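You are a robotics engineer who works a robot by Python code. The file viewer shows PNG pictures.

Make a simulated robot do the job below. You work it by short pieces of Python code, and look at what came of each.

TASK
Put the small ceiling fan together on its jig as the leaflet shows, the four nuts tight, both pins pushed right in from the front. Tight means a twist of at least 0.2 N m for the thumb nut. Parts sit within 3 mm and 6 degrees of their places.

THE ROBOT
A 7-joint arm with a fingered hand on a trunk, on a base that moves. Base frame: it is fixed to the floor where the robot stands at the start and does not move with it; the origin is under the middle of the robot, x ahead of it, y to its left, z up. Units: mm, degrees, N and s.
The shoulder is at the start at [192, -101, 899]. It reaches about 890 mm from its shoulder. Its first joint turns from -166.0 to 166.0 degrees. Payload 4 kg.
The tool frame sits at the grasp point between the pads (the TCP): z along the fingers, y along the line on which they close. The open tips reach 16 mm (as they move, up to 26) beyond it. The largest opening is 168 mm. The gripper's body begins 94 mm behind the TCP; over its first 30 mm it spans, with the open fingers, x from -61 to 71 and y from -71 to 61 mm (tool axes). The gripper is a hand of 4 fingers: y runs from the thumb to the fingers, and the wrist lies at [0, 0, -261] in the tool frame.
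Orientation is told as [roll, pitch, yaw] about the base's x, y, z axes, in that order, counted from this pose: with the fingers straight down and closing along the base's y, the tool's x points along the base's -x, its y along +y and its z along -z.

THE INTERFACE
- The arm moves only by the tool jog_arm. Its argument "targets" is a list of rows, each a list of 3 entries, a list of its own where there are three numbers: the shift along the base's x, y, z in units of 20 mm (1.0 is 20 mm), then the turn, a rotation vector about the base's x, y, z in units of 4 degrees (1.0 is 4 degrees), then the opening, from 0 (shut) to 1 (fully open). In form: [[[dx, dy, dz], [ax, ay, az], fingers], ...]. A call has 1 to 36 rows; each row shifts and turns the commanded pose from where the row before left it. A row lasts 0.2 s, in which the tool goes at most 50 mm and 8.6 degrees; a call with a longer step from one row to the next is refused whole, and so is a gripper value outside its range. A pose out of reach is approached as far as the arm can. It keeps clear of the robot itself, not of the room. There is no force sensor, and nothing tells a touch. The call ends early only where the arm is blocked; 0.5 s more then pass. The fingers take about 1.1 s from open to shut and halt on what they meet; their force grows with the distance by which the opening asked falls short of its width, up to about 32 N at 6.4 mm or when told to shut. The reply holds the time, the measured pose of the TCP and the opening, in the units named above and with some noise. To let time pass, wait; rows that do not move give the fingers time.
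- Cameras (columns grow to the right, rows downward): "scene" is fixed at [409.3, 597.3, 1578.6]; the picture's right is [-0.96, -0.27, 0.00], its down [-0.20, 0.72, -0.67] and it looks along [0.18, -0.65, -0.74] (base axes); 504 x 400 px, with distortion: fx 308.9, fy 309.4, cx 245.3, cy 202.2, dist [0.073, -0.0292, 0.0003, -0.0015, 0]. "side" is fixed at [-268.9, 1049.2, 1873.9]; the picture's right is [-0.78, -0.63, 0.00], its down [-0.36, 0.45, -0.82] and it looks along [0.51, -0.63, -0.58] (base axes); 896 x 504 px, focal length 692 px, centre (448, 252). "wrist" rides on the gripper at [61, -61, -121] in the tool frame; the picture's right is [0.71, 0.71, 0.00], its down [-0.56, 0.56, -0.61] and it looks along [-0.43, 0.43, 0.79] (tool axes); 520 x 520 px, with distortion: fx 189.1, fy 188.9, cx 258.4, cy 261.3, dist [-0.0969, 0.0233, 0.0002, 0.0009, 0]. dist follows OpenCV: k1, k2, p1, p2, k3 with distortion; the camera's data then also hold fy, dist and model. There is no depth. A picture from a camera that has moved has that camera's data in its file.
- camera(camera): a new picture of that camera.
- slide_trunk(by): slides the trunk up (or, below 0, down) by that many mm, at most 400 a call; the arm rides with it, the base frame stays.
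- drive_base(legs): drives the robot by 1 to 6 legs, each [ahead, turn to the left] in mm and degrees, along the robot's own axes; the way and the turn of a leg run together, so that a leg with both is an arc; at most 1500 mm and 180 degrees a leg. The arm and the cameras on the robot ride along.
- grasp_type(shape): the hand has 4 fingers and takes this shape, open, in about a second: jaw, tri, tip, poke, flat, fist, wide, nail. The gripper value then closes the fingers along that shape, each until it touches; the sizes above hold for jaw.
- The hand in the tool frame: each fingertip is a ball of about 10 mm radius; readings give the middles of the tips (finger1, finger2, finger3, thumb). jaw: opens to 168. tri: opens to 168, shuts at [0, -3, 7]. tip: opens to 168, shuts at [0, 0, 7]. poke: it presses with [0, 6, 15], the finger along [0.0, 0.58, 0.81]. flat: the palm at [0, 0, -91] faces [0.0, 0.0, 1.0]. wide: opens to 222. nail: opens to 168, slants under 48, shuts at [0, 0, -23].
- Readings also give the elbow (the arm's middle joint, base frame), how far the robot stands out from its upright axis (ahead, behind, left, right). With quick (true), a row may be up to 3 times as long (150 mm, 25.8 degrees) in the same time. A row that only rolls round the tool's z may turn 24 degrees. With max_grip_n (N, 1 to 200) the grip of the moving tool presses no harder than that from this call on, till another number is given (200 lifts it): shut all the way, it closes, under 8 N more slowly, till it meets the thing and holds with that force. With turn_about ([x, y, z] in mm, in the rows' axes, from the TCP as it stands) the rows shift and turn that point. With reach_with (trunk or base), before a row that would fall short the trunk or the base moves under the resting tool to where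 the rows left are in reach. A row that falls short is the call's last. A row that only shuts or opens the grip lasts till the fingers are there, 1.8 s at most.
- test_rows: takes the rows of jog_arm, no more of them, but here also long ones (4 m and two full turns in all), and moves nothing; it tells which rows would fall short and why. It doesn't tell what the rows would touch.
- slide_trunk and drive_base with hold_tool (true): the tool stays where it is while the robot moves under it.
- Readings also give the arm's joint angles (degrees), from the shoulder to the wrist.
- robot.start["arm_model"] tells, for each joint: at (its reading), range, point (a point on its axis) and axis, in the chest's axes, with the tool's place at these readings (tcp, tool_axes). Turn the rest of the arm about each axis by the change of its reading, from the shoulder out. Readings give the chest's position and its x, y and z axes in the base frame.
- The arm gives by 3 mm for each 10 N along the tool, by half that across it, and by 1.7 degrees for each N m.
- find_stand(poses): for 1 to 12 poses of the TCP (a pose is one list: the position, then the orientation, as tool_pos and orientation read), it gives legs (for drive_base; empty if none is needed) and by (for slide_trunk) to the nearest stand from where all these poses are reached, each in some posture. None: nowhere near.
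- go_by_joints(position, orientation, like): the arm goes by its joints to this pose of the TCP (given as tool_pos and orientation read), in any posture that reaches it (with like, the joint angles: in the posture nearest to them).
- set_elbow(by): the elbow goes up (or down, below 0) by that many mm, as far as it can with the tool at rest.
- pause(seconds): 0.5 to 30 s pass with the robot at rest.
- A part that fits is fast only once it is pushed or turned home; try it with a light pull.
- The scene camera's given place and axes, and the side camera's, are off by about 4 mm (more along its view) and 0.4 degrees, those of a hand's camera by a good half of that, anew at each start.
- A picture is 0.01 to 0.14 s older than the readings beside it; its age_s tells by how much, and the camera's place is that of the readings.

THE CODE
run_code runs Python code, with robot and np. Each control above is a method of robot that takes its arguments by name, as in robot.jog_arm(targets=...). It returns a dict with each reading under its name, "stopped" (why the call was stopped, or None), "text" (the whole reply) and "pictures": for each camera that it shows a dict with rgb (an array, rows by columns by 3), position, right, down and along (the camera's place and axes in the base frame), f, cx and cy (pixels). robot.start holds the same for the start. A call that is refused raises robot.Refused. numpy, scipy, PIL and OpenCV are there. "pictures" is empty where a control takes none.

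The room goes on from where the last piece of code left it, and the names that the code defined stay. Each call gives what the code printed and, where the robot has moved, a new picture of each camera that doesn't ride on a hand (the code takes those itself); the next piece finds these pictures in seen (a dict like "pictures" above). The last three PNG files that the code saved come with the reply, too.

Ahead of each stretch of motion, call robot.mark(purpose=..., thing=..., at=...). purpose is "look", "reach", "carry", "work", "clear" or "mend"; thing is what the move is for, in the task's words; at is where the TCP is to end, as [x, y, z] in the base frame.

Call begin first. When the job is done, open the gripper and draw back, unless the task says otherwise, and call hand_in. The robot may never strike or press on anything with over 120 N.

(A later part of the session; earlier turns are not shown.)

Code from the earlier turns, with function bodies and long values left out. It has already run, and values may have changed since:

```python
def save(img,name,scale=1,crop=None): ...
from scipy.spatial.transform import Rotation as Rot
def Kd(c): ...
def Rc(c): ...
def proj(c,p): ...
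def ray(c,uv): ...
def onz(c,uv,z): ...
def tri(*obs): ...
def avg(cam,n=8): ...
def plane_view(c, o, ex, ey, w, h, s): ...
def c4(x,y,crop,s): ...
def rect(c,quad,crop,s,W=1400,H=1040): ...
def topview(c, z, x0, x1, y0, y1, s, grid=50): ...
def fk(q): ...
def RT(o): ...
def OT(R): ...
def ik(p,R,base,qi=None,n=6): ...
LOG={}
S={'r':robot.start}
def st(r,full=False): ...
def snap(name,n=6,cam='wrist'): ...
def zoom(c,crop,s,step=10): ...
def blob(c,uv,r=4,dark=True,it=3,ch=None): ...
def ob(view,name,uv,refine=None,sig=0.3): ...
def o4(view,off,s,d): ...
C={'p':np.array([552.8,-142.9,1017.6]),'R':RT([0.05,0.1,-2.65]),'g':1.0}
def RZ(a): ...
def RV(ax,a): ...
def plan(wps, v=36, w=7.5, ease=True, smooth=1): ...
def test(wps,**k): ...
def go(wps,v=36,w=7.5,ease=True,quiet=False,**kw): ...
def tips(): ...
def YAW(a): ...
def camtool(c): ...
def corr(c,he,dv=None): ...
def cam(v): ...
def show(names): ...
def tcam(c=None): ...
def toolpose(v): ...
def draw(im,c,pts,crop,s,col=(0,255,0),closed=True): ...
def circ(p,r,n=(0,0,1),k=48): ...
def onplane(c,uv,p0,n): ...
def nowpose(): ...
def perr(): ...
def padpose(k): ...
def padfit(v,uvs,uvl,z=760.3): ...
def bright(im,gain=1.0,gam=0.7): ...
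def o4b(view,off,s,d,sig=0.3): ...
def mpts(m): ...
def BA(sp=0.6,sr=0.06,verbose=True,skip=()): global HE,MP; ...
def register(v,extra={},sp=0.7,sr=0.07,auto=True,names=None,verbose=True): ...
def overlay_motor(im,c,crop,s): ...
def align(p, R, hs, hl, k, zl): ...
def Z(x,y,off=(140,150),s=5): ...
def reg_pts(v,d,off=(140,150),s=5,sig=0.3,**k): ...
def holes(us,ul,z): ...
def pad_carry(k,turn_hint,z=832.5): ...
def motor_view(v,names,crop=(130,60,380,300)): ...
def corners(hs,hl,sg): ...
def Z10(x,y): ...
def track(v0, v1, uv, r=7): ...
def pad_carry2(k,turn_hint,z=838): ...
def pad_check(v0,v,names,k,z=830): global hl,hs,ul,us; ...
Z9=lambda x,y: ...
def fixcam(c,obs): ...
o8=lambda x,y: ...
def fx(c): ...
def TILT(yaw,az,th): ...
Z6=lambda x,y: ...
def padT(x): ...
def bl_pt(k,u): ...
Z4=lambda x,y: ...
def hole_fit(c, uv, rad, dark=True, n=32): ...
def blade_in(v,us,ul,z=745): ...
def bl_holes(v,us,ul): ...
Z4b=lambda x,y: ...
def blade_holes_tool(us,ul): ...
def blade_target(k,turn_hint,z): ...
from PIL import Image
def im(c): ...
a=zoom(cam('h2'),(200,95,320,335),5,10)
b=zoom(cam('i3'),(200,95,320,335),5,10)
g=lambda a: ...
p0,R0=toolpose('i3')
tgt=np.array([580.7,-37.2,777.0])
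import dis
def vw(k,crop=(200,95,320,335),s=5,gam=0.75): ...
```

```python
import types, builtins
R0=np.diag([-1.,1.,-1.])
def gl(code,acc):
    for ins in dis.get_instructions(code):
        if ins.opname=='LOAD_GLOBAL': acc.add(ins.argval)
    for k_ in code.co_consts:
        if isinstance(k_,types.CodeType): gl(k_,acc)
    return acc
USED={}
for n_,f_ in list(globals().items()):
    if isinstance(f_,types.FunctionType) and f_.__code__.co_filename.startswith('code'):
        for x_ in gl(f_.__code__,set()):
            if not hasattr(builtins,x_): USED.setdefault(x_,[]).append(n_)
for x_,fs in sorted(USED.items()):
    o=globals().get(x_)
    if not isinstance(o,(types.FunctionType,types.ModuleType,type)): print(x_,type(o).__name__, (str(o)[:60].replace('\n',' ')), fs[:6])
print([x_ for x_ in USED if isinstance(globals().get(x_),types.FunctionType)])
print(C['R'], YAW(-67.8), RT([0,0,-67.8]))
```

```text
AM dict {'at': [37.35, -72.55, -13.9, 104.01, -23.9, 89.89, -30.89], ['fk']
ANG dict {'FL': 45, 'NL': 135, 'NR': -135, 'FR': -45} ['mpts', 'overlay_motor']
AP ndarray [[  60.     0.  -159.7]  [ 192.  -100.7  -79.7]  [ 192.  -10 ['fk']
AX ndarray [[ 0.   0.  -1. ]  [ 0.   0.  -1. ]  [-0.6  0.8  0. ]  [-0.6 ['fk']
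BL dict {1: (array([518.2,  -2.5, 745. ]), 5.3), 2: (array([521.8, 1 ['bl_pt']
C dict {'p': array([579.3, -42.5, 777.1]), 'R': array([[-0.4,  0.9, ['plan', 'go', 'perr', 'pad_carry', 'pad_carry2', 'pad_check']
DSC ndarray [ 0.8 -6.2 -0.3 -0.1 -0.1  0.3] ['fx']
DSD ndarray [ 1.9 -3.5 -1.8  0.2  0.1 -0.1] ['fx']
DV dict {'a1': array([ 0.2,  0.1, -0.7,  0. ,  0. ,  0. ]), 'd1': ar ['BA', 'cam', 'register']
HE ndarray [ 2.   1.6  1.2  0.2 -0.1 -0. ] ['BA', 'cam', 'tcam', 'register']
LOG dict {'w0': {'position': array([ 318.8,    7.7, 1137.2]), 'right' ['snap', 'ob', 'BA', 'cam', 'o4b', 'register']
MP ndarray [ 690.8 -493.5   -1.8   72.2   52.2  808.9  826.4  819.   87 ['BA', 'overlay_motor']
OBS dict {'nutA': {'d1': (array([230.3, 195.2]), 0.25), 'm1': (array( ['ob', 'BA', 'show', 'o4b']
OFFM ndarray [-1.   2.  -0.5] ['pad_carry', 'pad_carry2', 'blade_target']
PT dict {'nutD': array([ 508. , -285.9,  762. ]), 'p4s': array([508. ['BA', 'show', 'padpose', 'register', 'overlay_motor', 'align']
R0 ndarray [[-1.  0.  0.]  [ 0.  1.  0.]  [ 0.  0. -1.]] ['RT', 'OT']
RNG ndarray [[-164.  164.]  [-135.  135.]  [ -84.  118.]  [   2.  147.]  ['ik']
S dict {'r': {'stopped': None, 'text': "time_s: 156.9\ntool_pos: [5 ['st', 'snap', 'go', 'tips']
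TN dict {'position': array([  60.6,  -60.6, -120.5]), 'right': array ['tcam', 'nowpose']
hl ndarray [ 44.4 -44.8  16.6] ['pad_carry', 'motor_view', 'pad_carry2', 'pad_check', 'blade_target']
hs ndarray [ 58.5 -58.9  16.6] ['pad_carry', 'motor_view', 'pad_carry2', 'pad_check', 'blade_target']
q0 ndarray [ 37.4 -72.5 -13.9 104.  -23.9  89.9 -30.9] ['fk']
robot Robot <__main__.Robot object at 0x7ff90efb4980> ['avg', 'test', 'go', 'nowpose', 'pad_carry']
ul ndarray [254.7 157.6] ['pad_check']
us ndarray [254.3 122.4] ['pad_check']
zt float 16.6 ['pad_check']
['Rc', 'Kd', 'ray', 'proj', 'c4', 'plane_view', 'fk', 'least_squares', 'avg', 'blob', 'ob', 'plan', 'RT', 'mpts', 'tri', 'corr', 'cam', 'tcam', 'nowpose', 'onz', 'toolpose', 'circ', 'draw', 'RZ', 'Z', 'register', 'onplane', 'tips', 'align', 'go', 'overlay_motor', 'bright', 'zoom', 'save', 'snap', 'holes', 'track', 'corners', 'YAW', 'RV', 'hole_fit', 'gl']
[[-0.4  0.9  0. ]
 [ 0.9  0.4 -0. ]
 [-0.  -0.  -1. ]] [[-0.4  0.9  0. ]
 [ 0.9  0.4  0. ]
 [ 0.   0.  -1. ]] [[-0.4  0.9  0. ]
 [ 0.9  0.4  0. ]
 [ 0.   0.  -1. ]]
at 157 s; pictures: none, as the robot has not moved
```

```python
Image.fromarray(vw('i4',(170,120,340,290),7)).save('h.png')
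```

```text
at 157 s; pictures: h.png
```

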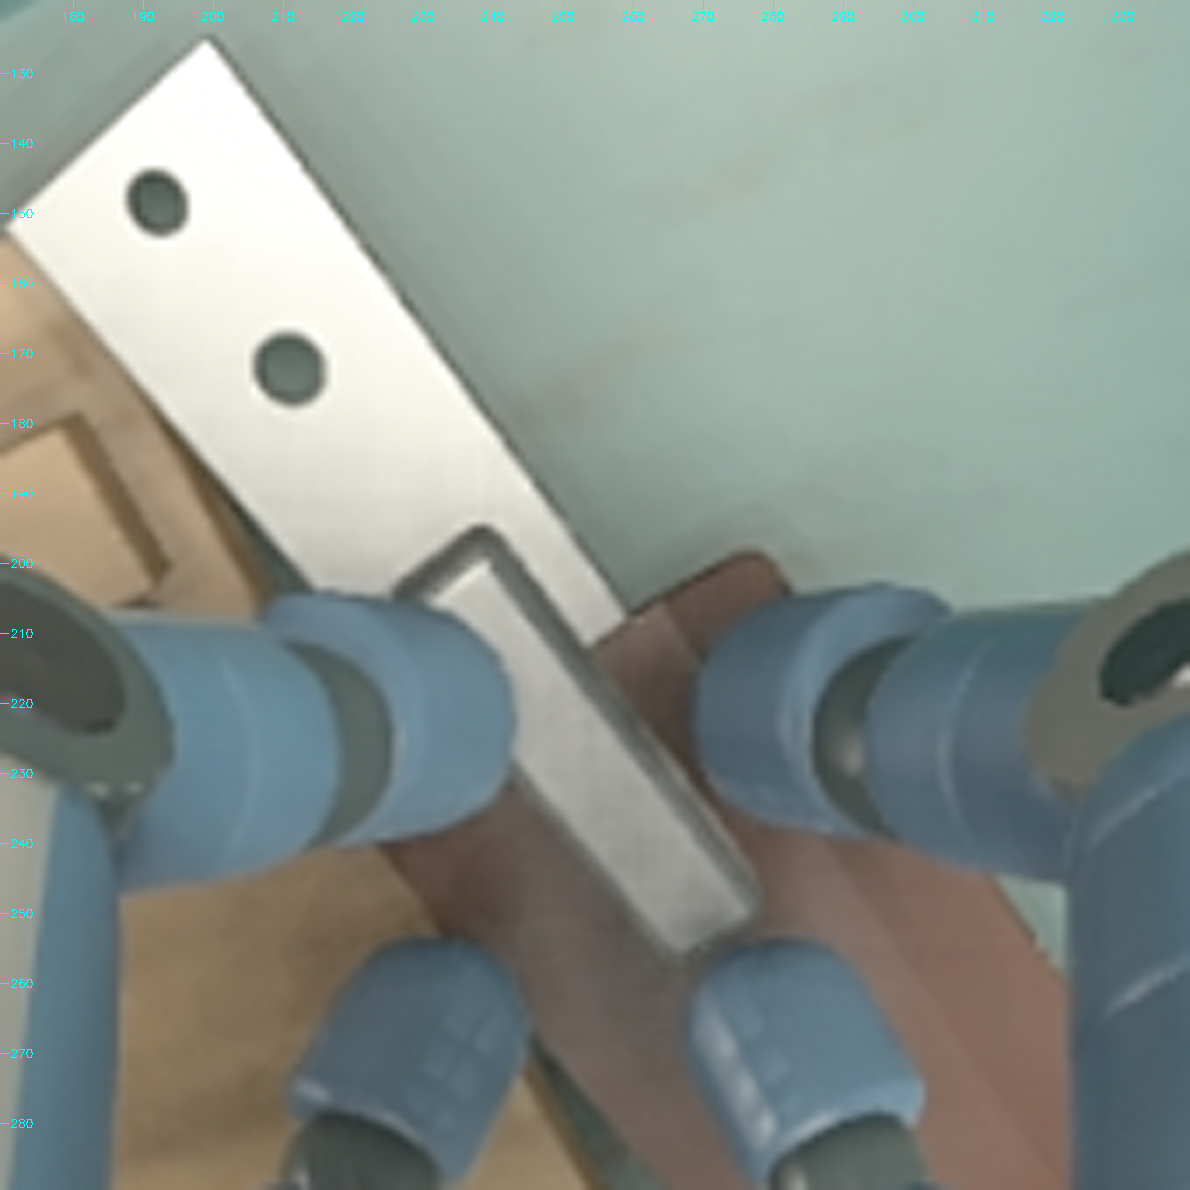

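```python
def _f():
    c3,c4_=cam('i3'),cam('i4')
    Zf=lambda x,y:(170+x/7-.5,120+y/7-.5)
    pts={'small':((256.1-.5,115.1-.5),Zf(157,202)),'large':((256.5-.5,145.9-.5),Zf(290,369)),
         'rootL':((275.7-.5,102.3-.5),Zf(207,39)),'rootR':((236.4-.5,102.7-.5),Zf(8,228)),
         'juncL':((272.9-.5,200.6-.5),Zf(627,614)),'ribNL':((264.6-.5,184.6-.5),Zf(487,563)),
         'ribFL':((265.5-.5,243.6-.5),Zf(752,912)),'ribFR':((252.6-.5,243.8-.5),Zf(680,952))}
    out={}
    for n,(a,b) in pts.items():
        r=tri((c3,a),(c4_,b)); print(n,r); out[n]=r[0] if isinstance(r,tuple) else r
    o=out['large']; e=out['large']-out['small']; e[2]=0; e/=np.linalg.norm(e); l=np.array([-e[1],e[0],0])
    for n,P in out.items(): print(n,np.array([(P-o)@e,(P-o)@l,P[2]]))
    for z in (746,748,750,752,754):
        f=lambda c,uv:(lambda P:np.array([(P-o)@e,(P-o)@l]))(onz(c,uv,z))
        print(z,'flap edge i3',f(c3,(290.3,245)),'i4',f(c4_,Zf(1000,885)),f(c4_,Zf(785,580)),'| fold i3',f(c3,(273.5,260)),'i4',f(c4_,Zf(850,860)),f(c4_,Zf(662,603)),'| right',f(c3,(226.3,240)),f(c4_,Zf(385,845)))
_f()
```

```text
small (array([499. , -55.1, 747.8]), [0.1, 0.1])
large (array([519. , -51.1, 746.9]), [0.2, 0.2])
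rootL (array([488.8, -42.8, 747.3]), [0.1, 0.1])
rootR (array([494.4, -69.9, 749.6]), [0.1, 0.1])
juncL (array([560.1, -28.3, 745.8]), [0.5, 0.5])
ribNL (array([545.5, -39.3, 753.6]), [0.4, 0.4])
ribFL (array([600.2, -27.1, 756.5]), [0.8, 0.8])
ribFR (array([605.9, -39.3, 751.7]), [0.7, 0.7])
small [-20.4   0.  747.8]
large [  0.    0.  746.9]
rootL [-28.1  14.  747.3]
rootR [-27.8 -13.7 749.6]
juncL [ 44.8  14.4 745.8]
ribNL [ 28.2   6.4 753.6]
ribFL [ 84.3   7.7 756.5]
ribFR [ 87.6  -5.3 751.7]
746 flap edge i3 [94.5 35.2] i4 [105.2  35.8] [51.  32.5] | fold i3 [114.7  18. ] i4 [90.  20.3] [45.3 18.7] | right [ 87.7 -32.6] [ 53.  -30.7]
748 flap edge i3 [93.2 34.8] i4 [103.7  36. ] [50.2 32.7] | fold i3 [113.2  17.8] i4 [88.8 20.7] [44.6 19.1] | right [ 86.5 -32.2] [ 52.2 -29.7]
750 flap edge i3 [91.9 34.4] i4 [102.2  36.2] [49.5 32.9] | fold i3 [111.6  17.6] i4 [87.5 21.1] [43.9 19.5] | right [ 85.2 -31.8] [ 51.4 -28.7]
752 flap edge i3 [90.6 34. ] i4 [100.8  36.3] [48.7 33.1] | fold i3 [110.1  17.4] i4 [86.2 21.4] [43.3 19.9] | right [ 84.  -31.4] [ 50.6 -27.6]
754 flap edge i3 [89.3 33.6] i4 [99.3 36.5] [48.  33.3] | fold i3 [108.5  17.2] i4 [85.  21.8] [42.6 20.3] | right [ 82.8 -31. ] [ 49.9 -26.6]
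at 157 s; pictures: none, as the robot has not moved
```

```python
def ROT(axis,deg):
    axis=np.array(axis,float); return Rot.from_rotvec(np.radians(deg)*axis/np.linalg.norm(axis)).as_matrix()
eb=np.array([np.cos(np.radians(11.5)),np.sin(np.radians(11.5)),0]); lb=np.array([-eb[1],eb[0],0])
RB1=ROT(lb,0.6)@ROT(eb,-3.5)@YAW(-33.5)
robot.mark(purpose='mend',thing='blade',at=[581.5,-36.9,765])
go([dict(d=[2.2,3.0,0],R=RB1,n=5)])
snap('i5',n=8); Image.fromarray(vw('i5')).save('h.png'); print(toolpose('i5')[0], S['r']['fingertips'])
```

```text
t 158.5 pos [581.5, -35.7, 774.6] ori [-2.9, -2.1, -33.2] err [-0.   3.8 -2.5] [-0.  -0.   0.2] w 34.8 q [-29.5, -1.2, -3.0, 144.7, 4.3, 39.8, -31.5] cz 974.0
[580.6 -36.3 776.5] [[27.7, -0.7, 7.1], [-0.5, 26.7, 6.2], [-27.1, 0.1, 7.2], [0.0, -26.2, 7.3]]
at 159 s; pictures: scene, side, h.png
```

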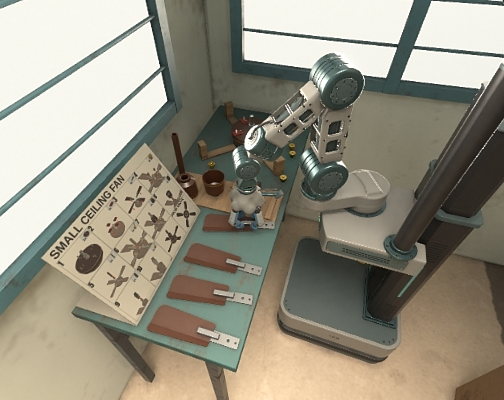

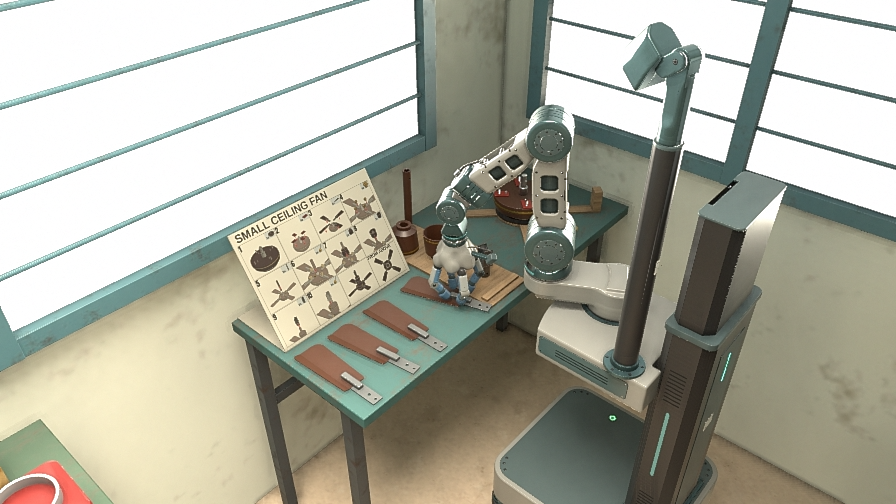

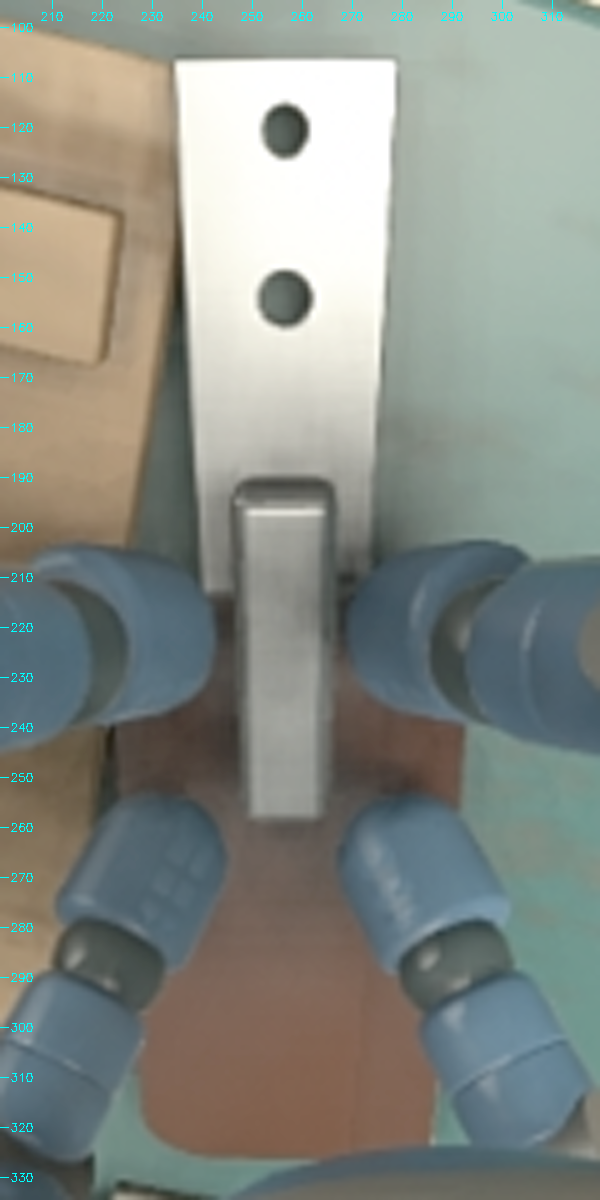

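```python
def iron_tool(k,us_,ul_,verbose=True):
    c=cam(k); p_,R_=toolpose(k)
    a=np.array(hole_fit(c,us_,5.2,True)[0] if isinstance(hole_fit(c,us_,5.2,True),tuple) else hole_fit(c,us_,5.2,True))[:2]
    b=np.array(hole_fit(c,ul_,5.6,True)[0] if isinstance(hole_fit(c,ul_,5.6,True),tuple) else hole_fit(c,ul_,5.6,True))[:2]
    A,B=holes(a,b,17.0) if False else (None,None)
    return a,b
print(hole_fit(cam('i5'),(256.1,120.2),5.2,True))
print(bl_holes('i5',(256.1,120.2),(256.1,153.8)))
print(holes(np.array([256.1,120.2]),np.array([256.1,153.8]),20))
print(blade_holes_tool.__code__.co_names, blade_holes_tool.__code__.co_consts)
for k_,a_,b_ in [('h2',(254.3,122),(254.7,156.4)),('h3',(266,124),(263.5,159)),('h5',(254.3,122.4),(254.7,157.6)),('i5',(256.1,120.2),(256.1,153.8))]:
    u1,u2=bl_holes(k_,a_,b_); print(k_,u1,u2,blade_holes_tool(u1,u2))
```

```text
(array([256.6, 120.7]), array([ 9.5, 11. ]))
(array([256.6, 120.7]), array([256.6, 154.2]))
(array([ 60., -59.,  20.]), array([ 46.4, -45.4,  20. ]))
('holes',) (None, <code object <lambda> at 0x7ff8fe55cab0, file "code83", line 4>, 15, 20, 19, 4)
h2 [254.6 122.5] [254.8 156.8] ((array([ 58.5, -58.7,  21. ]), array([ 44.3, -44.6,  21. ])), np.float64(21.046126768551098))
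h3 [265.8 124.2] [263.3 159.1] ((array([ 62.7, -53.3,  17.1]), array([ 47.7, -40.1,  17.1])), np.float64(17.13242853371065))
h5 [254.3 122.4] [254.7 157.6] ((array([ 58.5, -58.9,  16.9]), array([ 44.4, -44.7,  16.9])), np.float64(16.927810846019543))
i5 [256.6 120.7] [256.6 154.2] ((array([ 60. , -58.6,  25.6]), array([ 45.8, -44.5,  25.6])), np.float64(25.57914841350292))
at 159 s; pictures: none, as the robot has not moved
```

```python
go([dict(d=C['R'][:,2]*7.5,n=3)])
snap('i6',n=6); u1,u2=bl_holes('i6',(256.6,122.8),(256.6,157.5)); print(blade_holes_tool(u1,u2), S['r']['fingertips'])
Image.fromarray(vw('i6')).save('h.png')
```

```text
t 159.7 pos [582.1, -38.4, 768.1] ori [-2.9, -2.1, -33.3] err [ 0.5  1.5 -1.5] [-0.  -0.   0.1] w 34.8 q [-29.3, -1.2, -1.6, 145.4, 4.1, 37.8, -31.4] cz 974.0
((array([ 59.9, -57.7,  18.3]), array([ 45.7, -43.6,  18.3])), np.float64(18.286156382139527)) [[27.7, -0.7, 7.1], [-0.5, 26.7, 6.2], [-27.1, 0.1, 7.2], [0.0, -26.2, 7.3]]
at 160 s; pictures: scene, side, h.png
```

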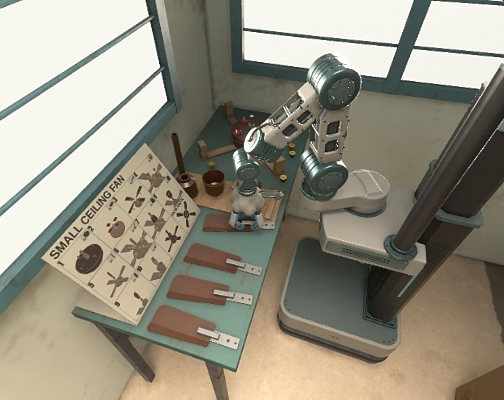

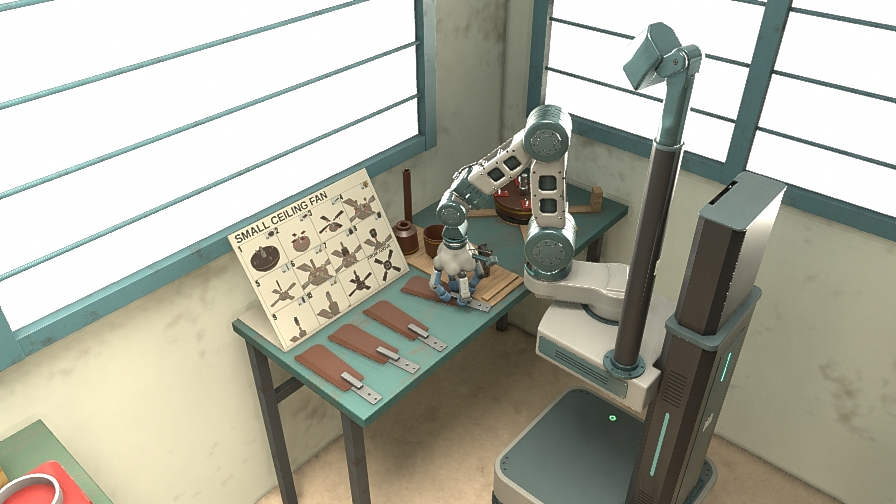

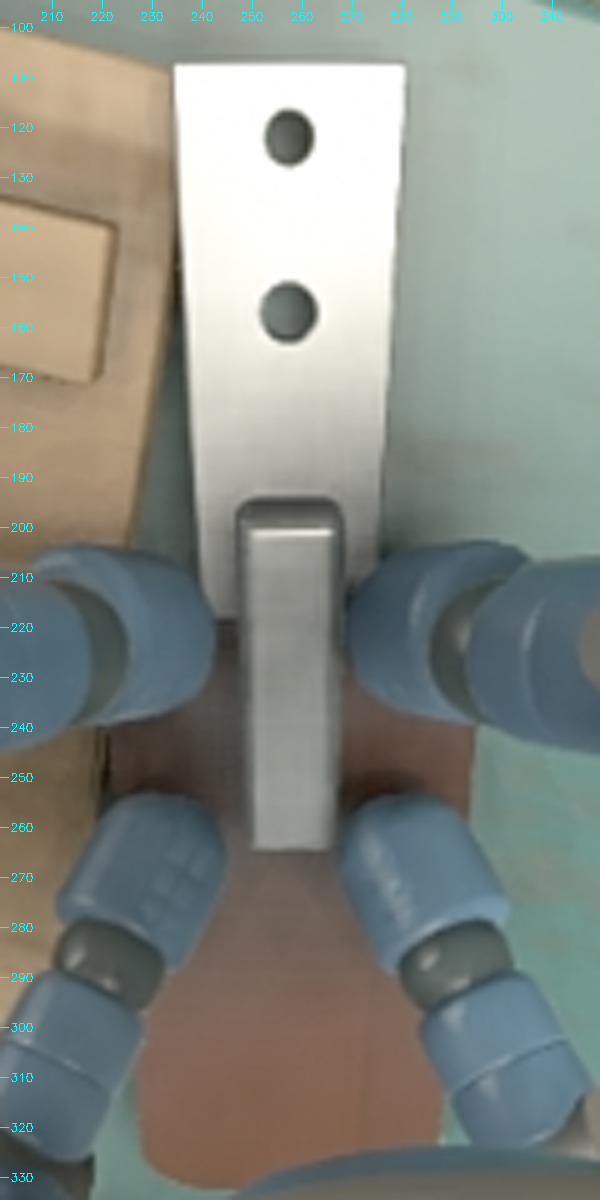

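```python
go([dict(d=C['R'][:,2]*2.2+lb*0.7,n=2)])
snap('i7',n=6); u1,u2=bl_holes('i7',(256.9,122.8),(256.9,157.5)); print(blade_holes_tool(u1,u2), S['r']['fingertips'], LOG['i7']['read']['tool_pos'])
Image.fromarray(np.hstack([vw('i6'),vw('i7')])).save('h.png')
```

```text
t 160.5 pos [582.3, -35.2, 767.4] ori [-2.9, -2.1, -33.3] err [0.9 4.2 0. ] [-0.  -0.   0.1] w 34.9 q [-29.3, -1.2, -1.3, 145.1, 4.1, 37.8, -31.3] cz 974.0
((array([ 60.2, -58.2,  18.1]), array([ 46. , -44.1,  18.1])), np.float64(18.13986975600216)) [[27.7, -0.7, 7.1], [-0.5, 26.7, 6.2], [-27.1, 0.1, 7.2], [0.0, -26.2, 7.3]] [582.3, -35.2, 767.4]
at 161 s; pictures: scene, side, h.png
```

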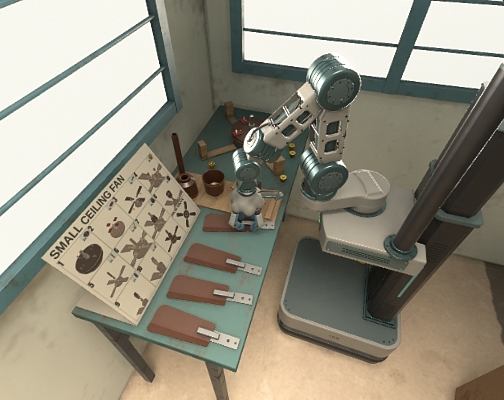

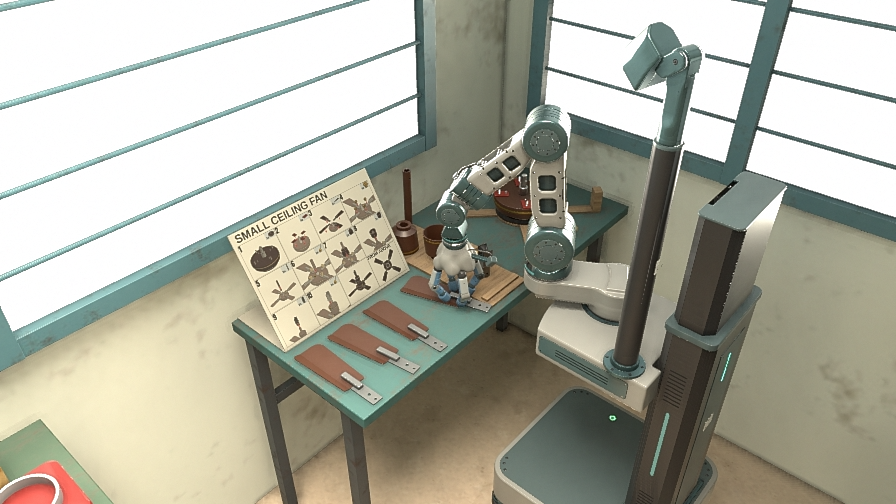

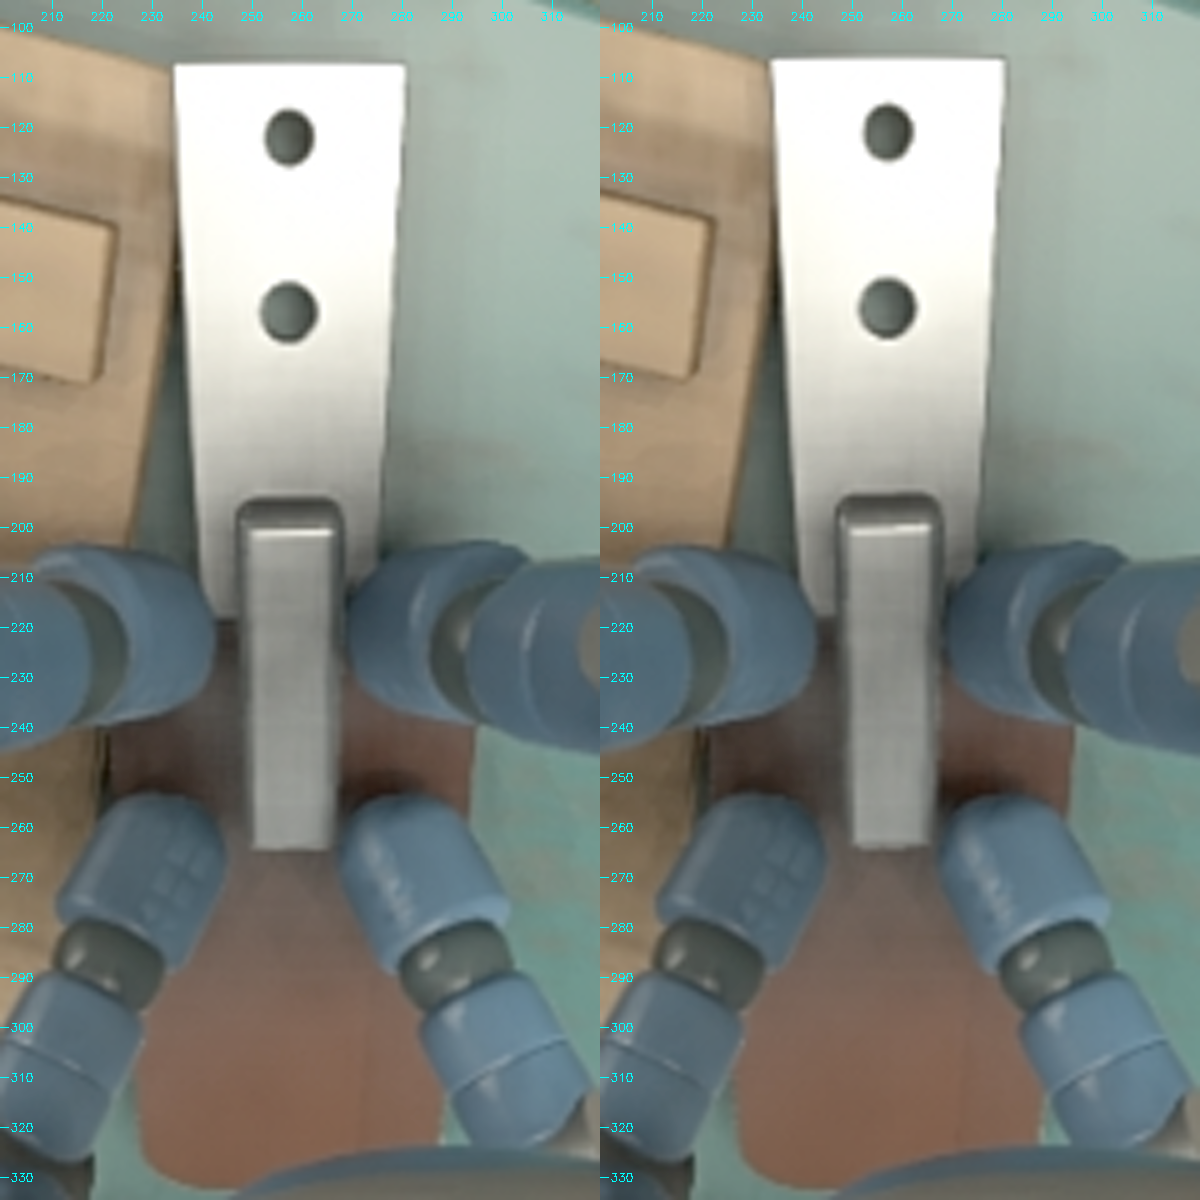

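```python
go([dict(g=0,n=1)],max_grip_n=25)
snap('i8',n=6); u1,u2=bl_holes('i8',(256.9,121.8),(256.9,156.5)); print(blade_holes_tool(u1,u2), S['r']['fingertips'], LOG['i8']['read']['fingertips'])
Image.fromarray(np.hstack([vw('i7'),vw('i8')])).save('h.png')
```

```text
t 161.3 pos [582.4, -35.0, 767.2] ori [-2.9, -2.2, -33.2] err [ 1.   4.4 -0.2] [-0.1 -0.1  0.2] w 25.0 q [-29.4, -1.2, -1.3, 145.2, 4.1, 37.6, -31.3] cz 974.0
((array([ 60.2, -58.6,  17.7]), array([ 46. , -44.5,  17.7])), np.float64(17.67340981433249)) [[24.0, -0.4, 6.9], [-0.2, 23.7, 6.7], [-21.4, 0.0, 7.3], [0.2, -21.3, 6.3]] [[24.0, -0.4, 6.9], [-0.2, 23.7, 6.7], [-21.4, 0.0, 7.3], [0.2, -21.3, 6.3]]
at 161 s; pictures: scene, side, h.png
```

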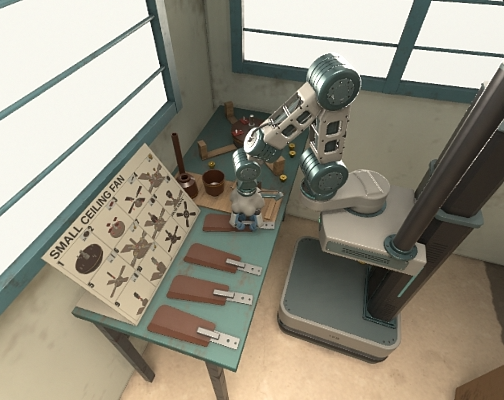

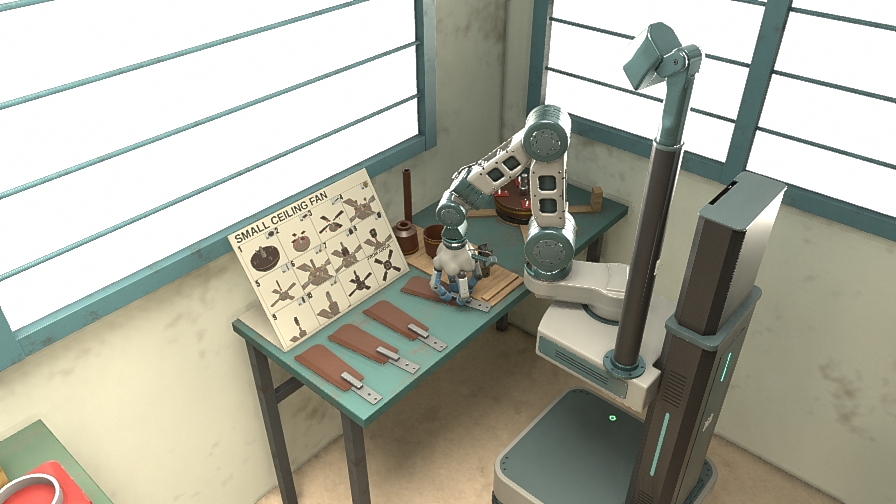

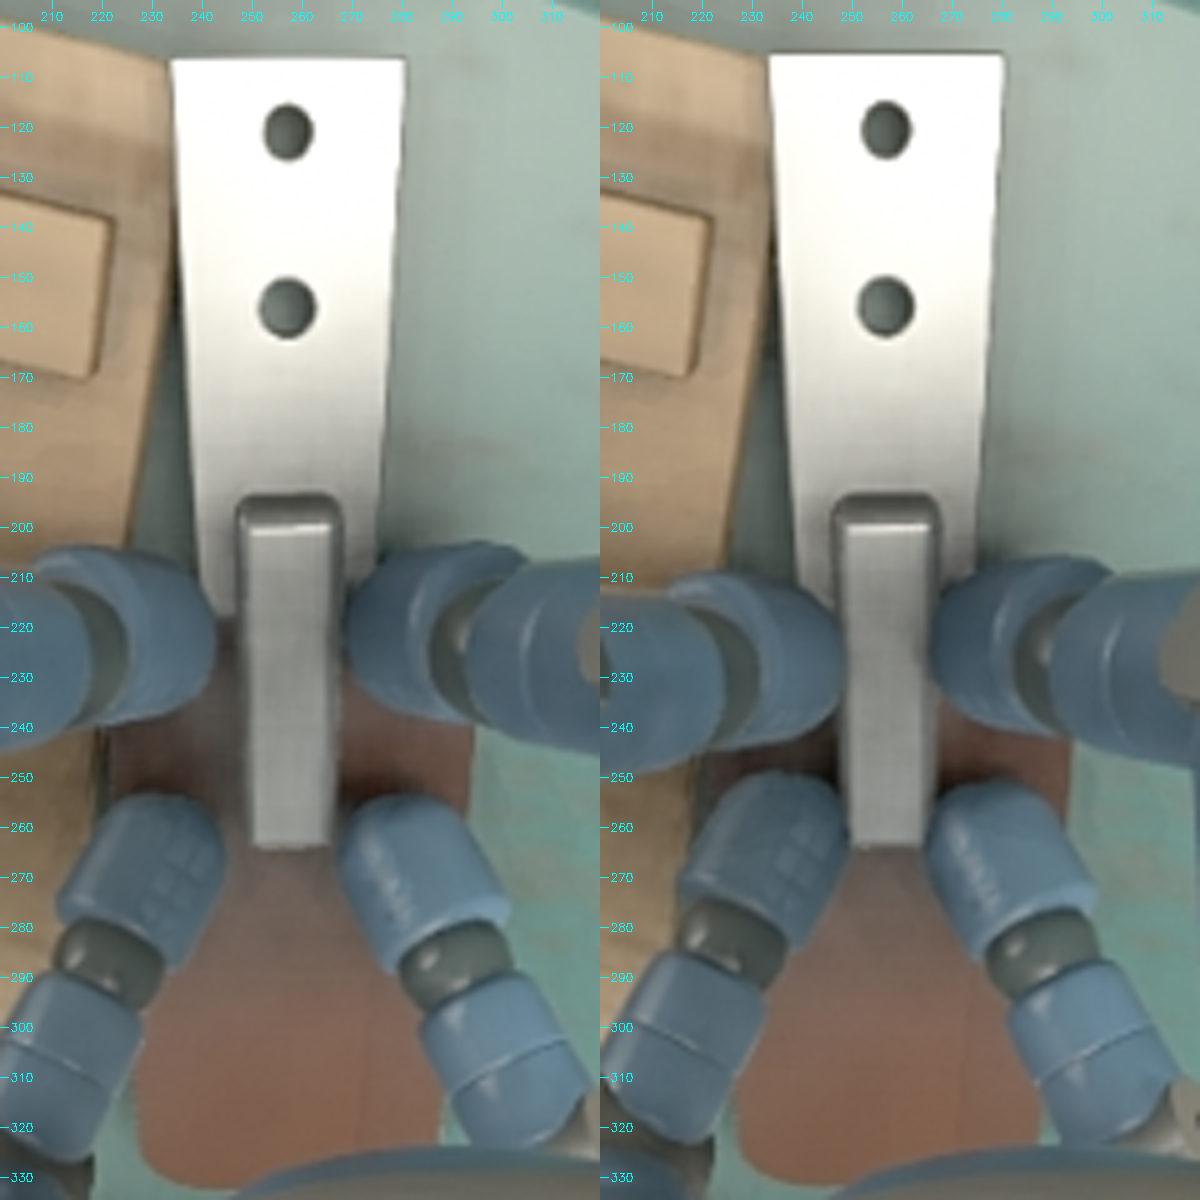

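```python
robot.mark(purpose='carry',thing='blade',at=[783.5,-592,850])
go([dict(g=0,n=2),dict(d=[0,0,14],R=YAW(-33.5),n=4)],ease=False)
def chk(k,us_=(256.9,121.8),ul_=(256.9,156.5),show=None):
    snap(k,n=6); u1,u2=bl_holes(k,us_,ul_); (a,b),z=blade_holes_tool(u1,u2)
    r=LOG[k]['read']; print(k,'px',u1,u2,'tool',a,b,'z %.1f'%z,r['grip_width'],r['fingertips'])
    if show: Image.fromarray(np.hstack([vw(x) for x in show+[k]])).save('h.png')
    return u1,u2
U=chk('i9',show=['i8'])
```

```text
t 163.0 pos [583.0, -37.0, 779.3] ori [-0.1, 0.1, -33.6] err [ 1.6  2.4 -2.1] [-0.   0.1 -0.1] w 25.0 q [-26.9, -0.2, -5.2, 145.7, -0.1, 39.6, -32.2] cz 974.0
i9 px [253.4 118.9] [253.7 153.8] tool [ 59.3 -60.6  20.7] [ 45.2 -46.5  20.7] z 20.7 25.0 [[17.6, -0.1, 5.1], [-0.3, 17.2, 4.9], [-16.7, 0.3, 4.5], [-0.1, -16.3, 4.4]]
at 163 s; pictures: scene, side, h.png
```

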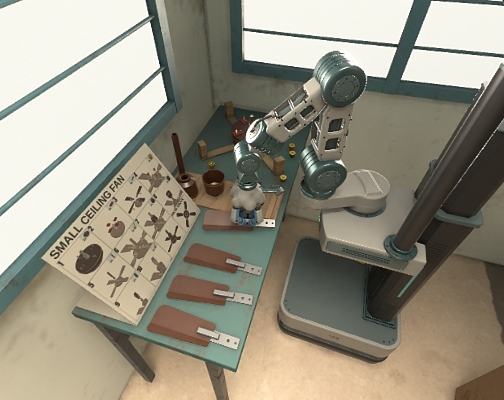

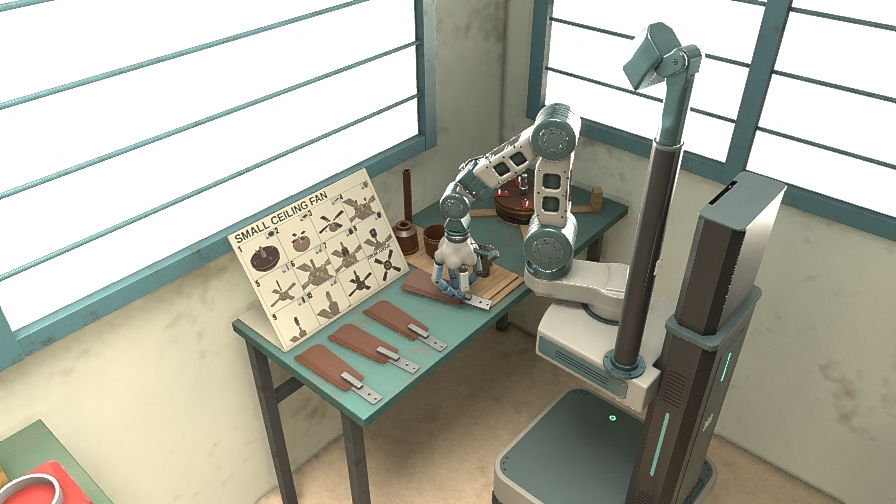

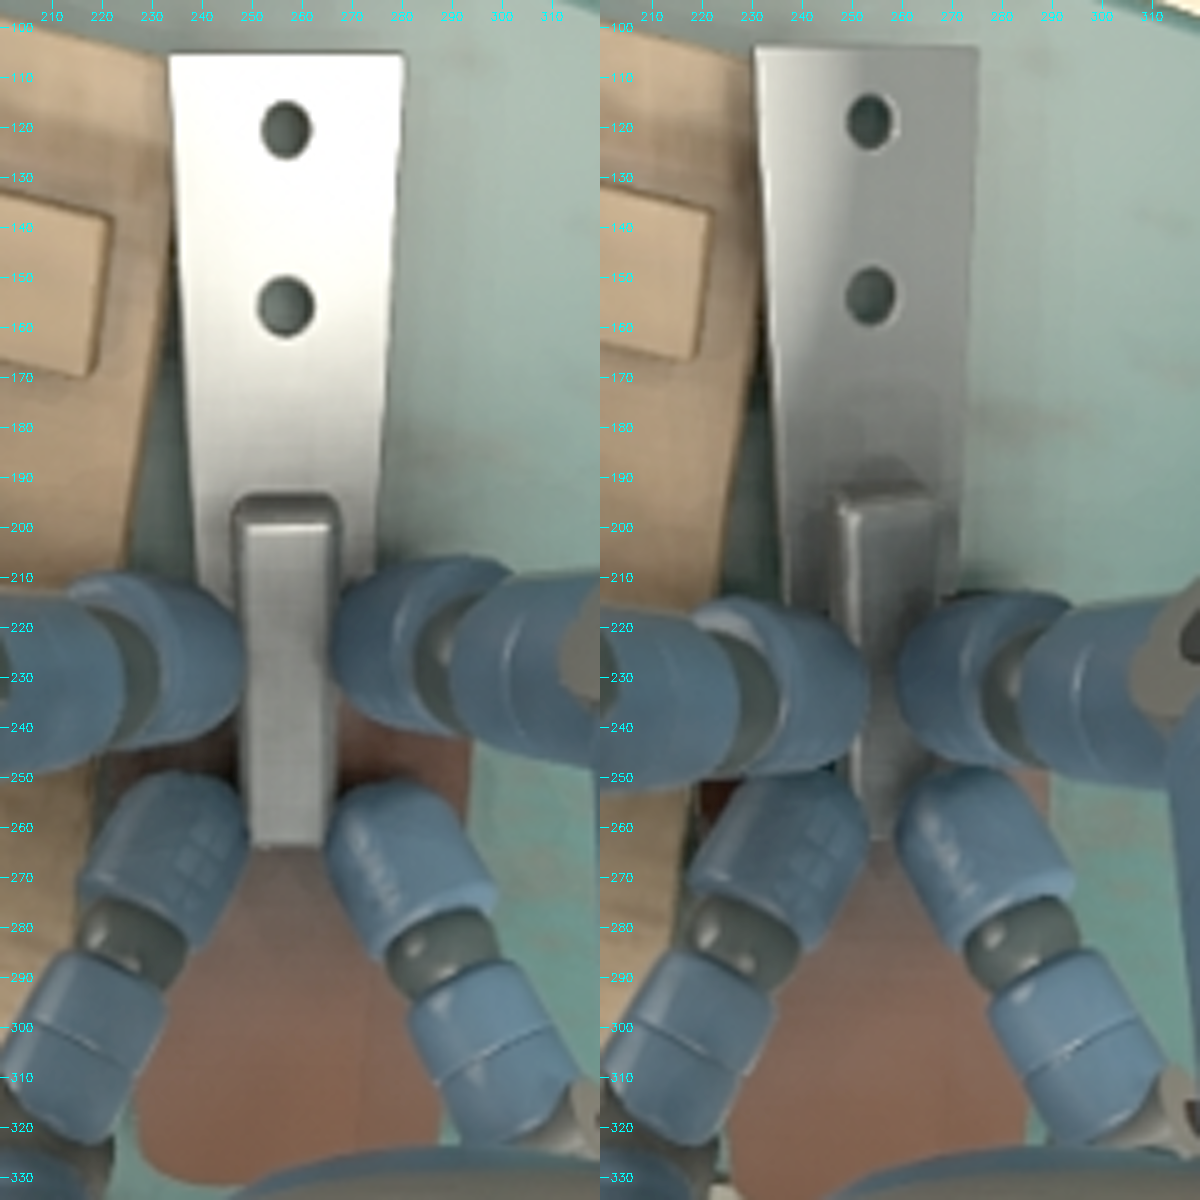

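```python
r=robot.pause(seconds=1.0); S['r']=r
U=chk('i10',(253.4,118.9),(253.7,153.8))
A=vw('i10',(160,80,360,350),4)
s_=snap('sd13',cam='side'); B=zoom(s_,(385,240,520,330),8,10)
Image.fromarray(A).save('h.png'); Image.fromarray(B).save('s.png')
```

```text
i10 px [253.4 118.9] [253.6 153.8] tool [ 59.3 -60.7  20.5] [ 45.2 -46.5  20.5] z 20.5 25.0 [[17.6, -0.1, 5.1], [-0.3, 17.2, 4.9], [-16.7, 0.3, 4.5], [-0.1, -16.3, 4.4]]
at 164 s; pictures: scene, side, h.png, s.png
```

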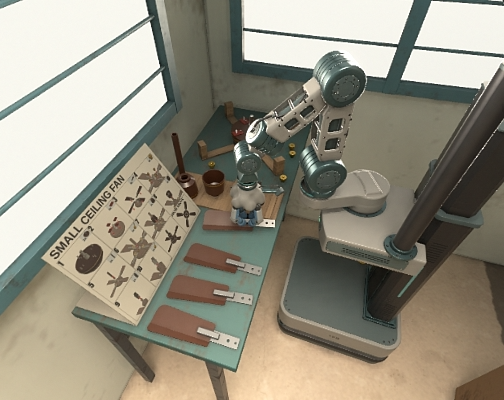

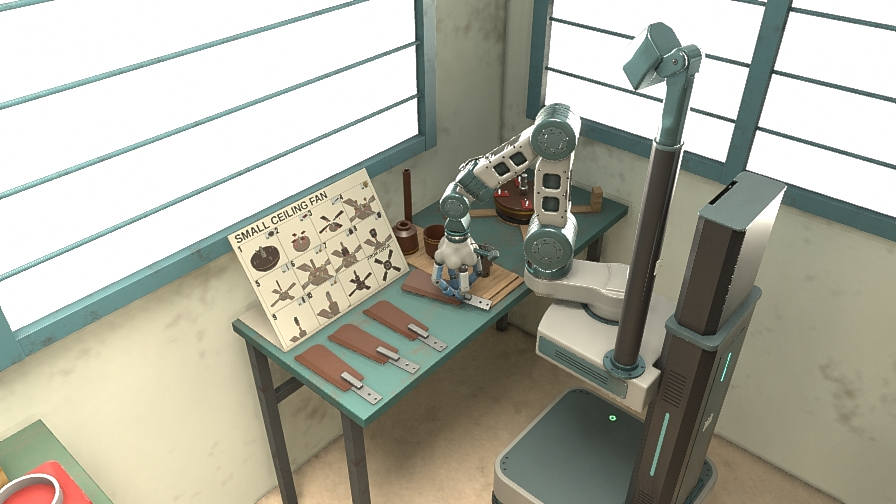

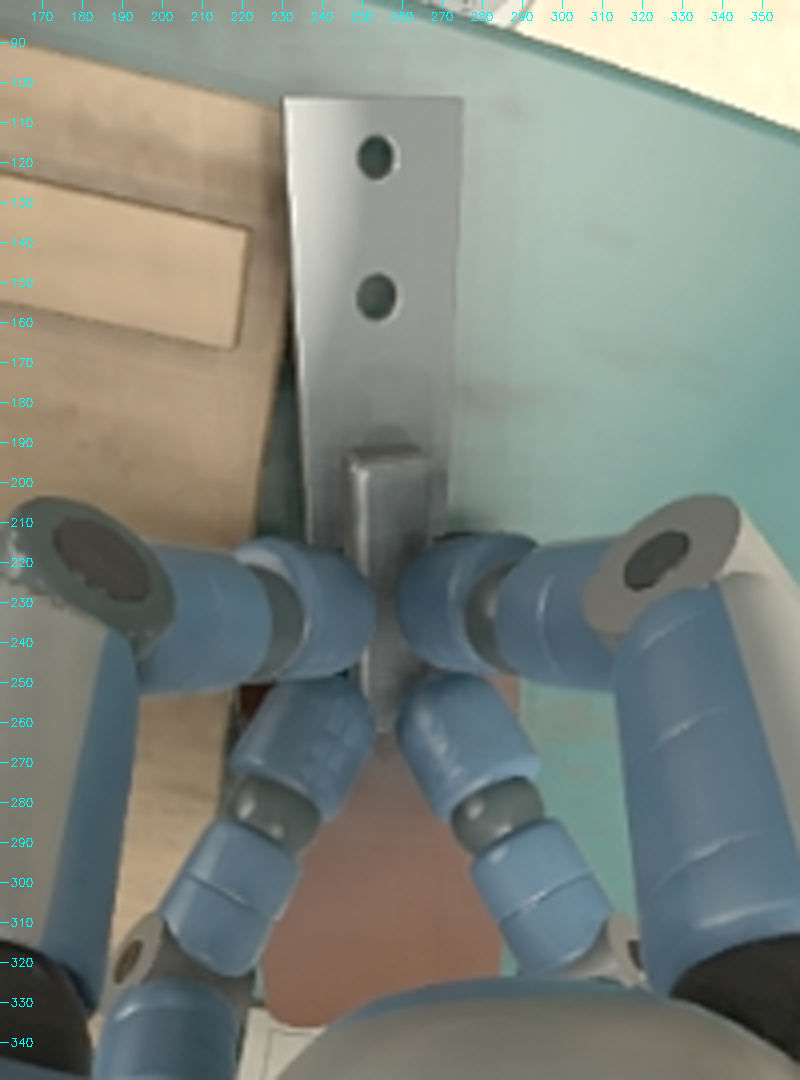

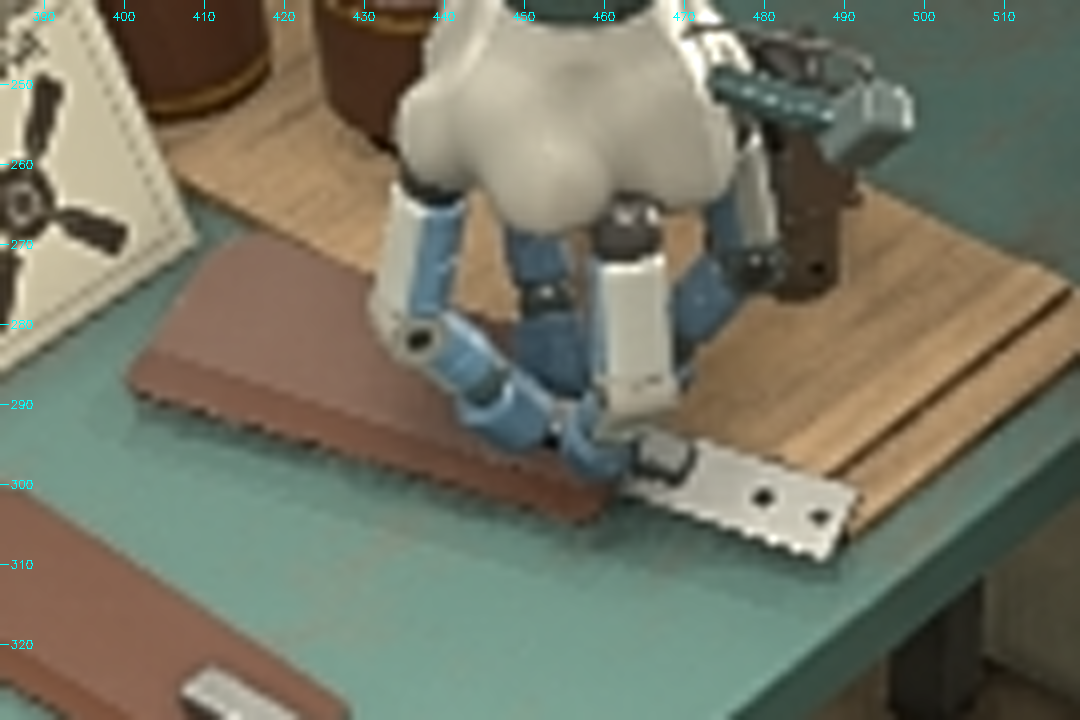

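```python
robot.mark(purpose='mend',thing='blade',at=[583,-8,770])
go([dict(d=[0,29,-2],n=4),dict(d=[0,0,-8],n=2)])
U=chk('i11',(253.4,118.9),(253.7,153.8),show=['i10'])
```

```text
t 165.8 pos [581.8, -6.1, 770.6] ori [-0.1, 0.1, -33.6] err [ 0.4  4.3 -0.8] [-0.   0.1 -0.1] w 24.7 q [-30.4, -0.8, -0.9, 143.5, -0.1, 37.5, -28.0] cz 974.0
i11 px [253.7 118.8] [253.9 153.2] tool [ 59.5 -60.6  22.4] [ 45.4 -46.5  22.4] z 22.4 24.7 [[17.6, -0.1, 5.1], [-0.3, 17.2, 4.9], [-15.5, 0.7, 3.9], [-0.2, -15.6, 3.3]]
at 166 s; pictures: scene, side, h.png
```

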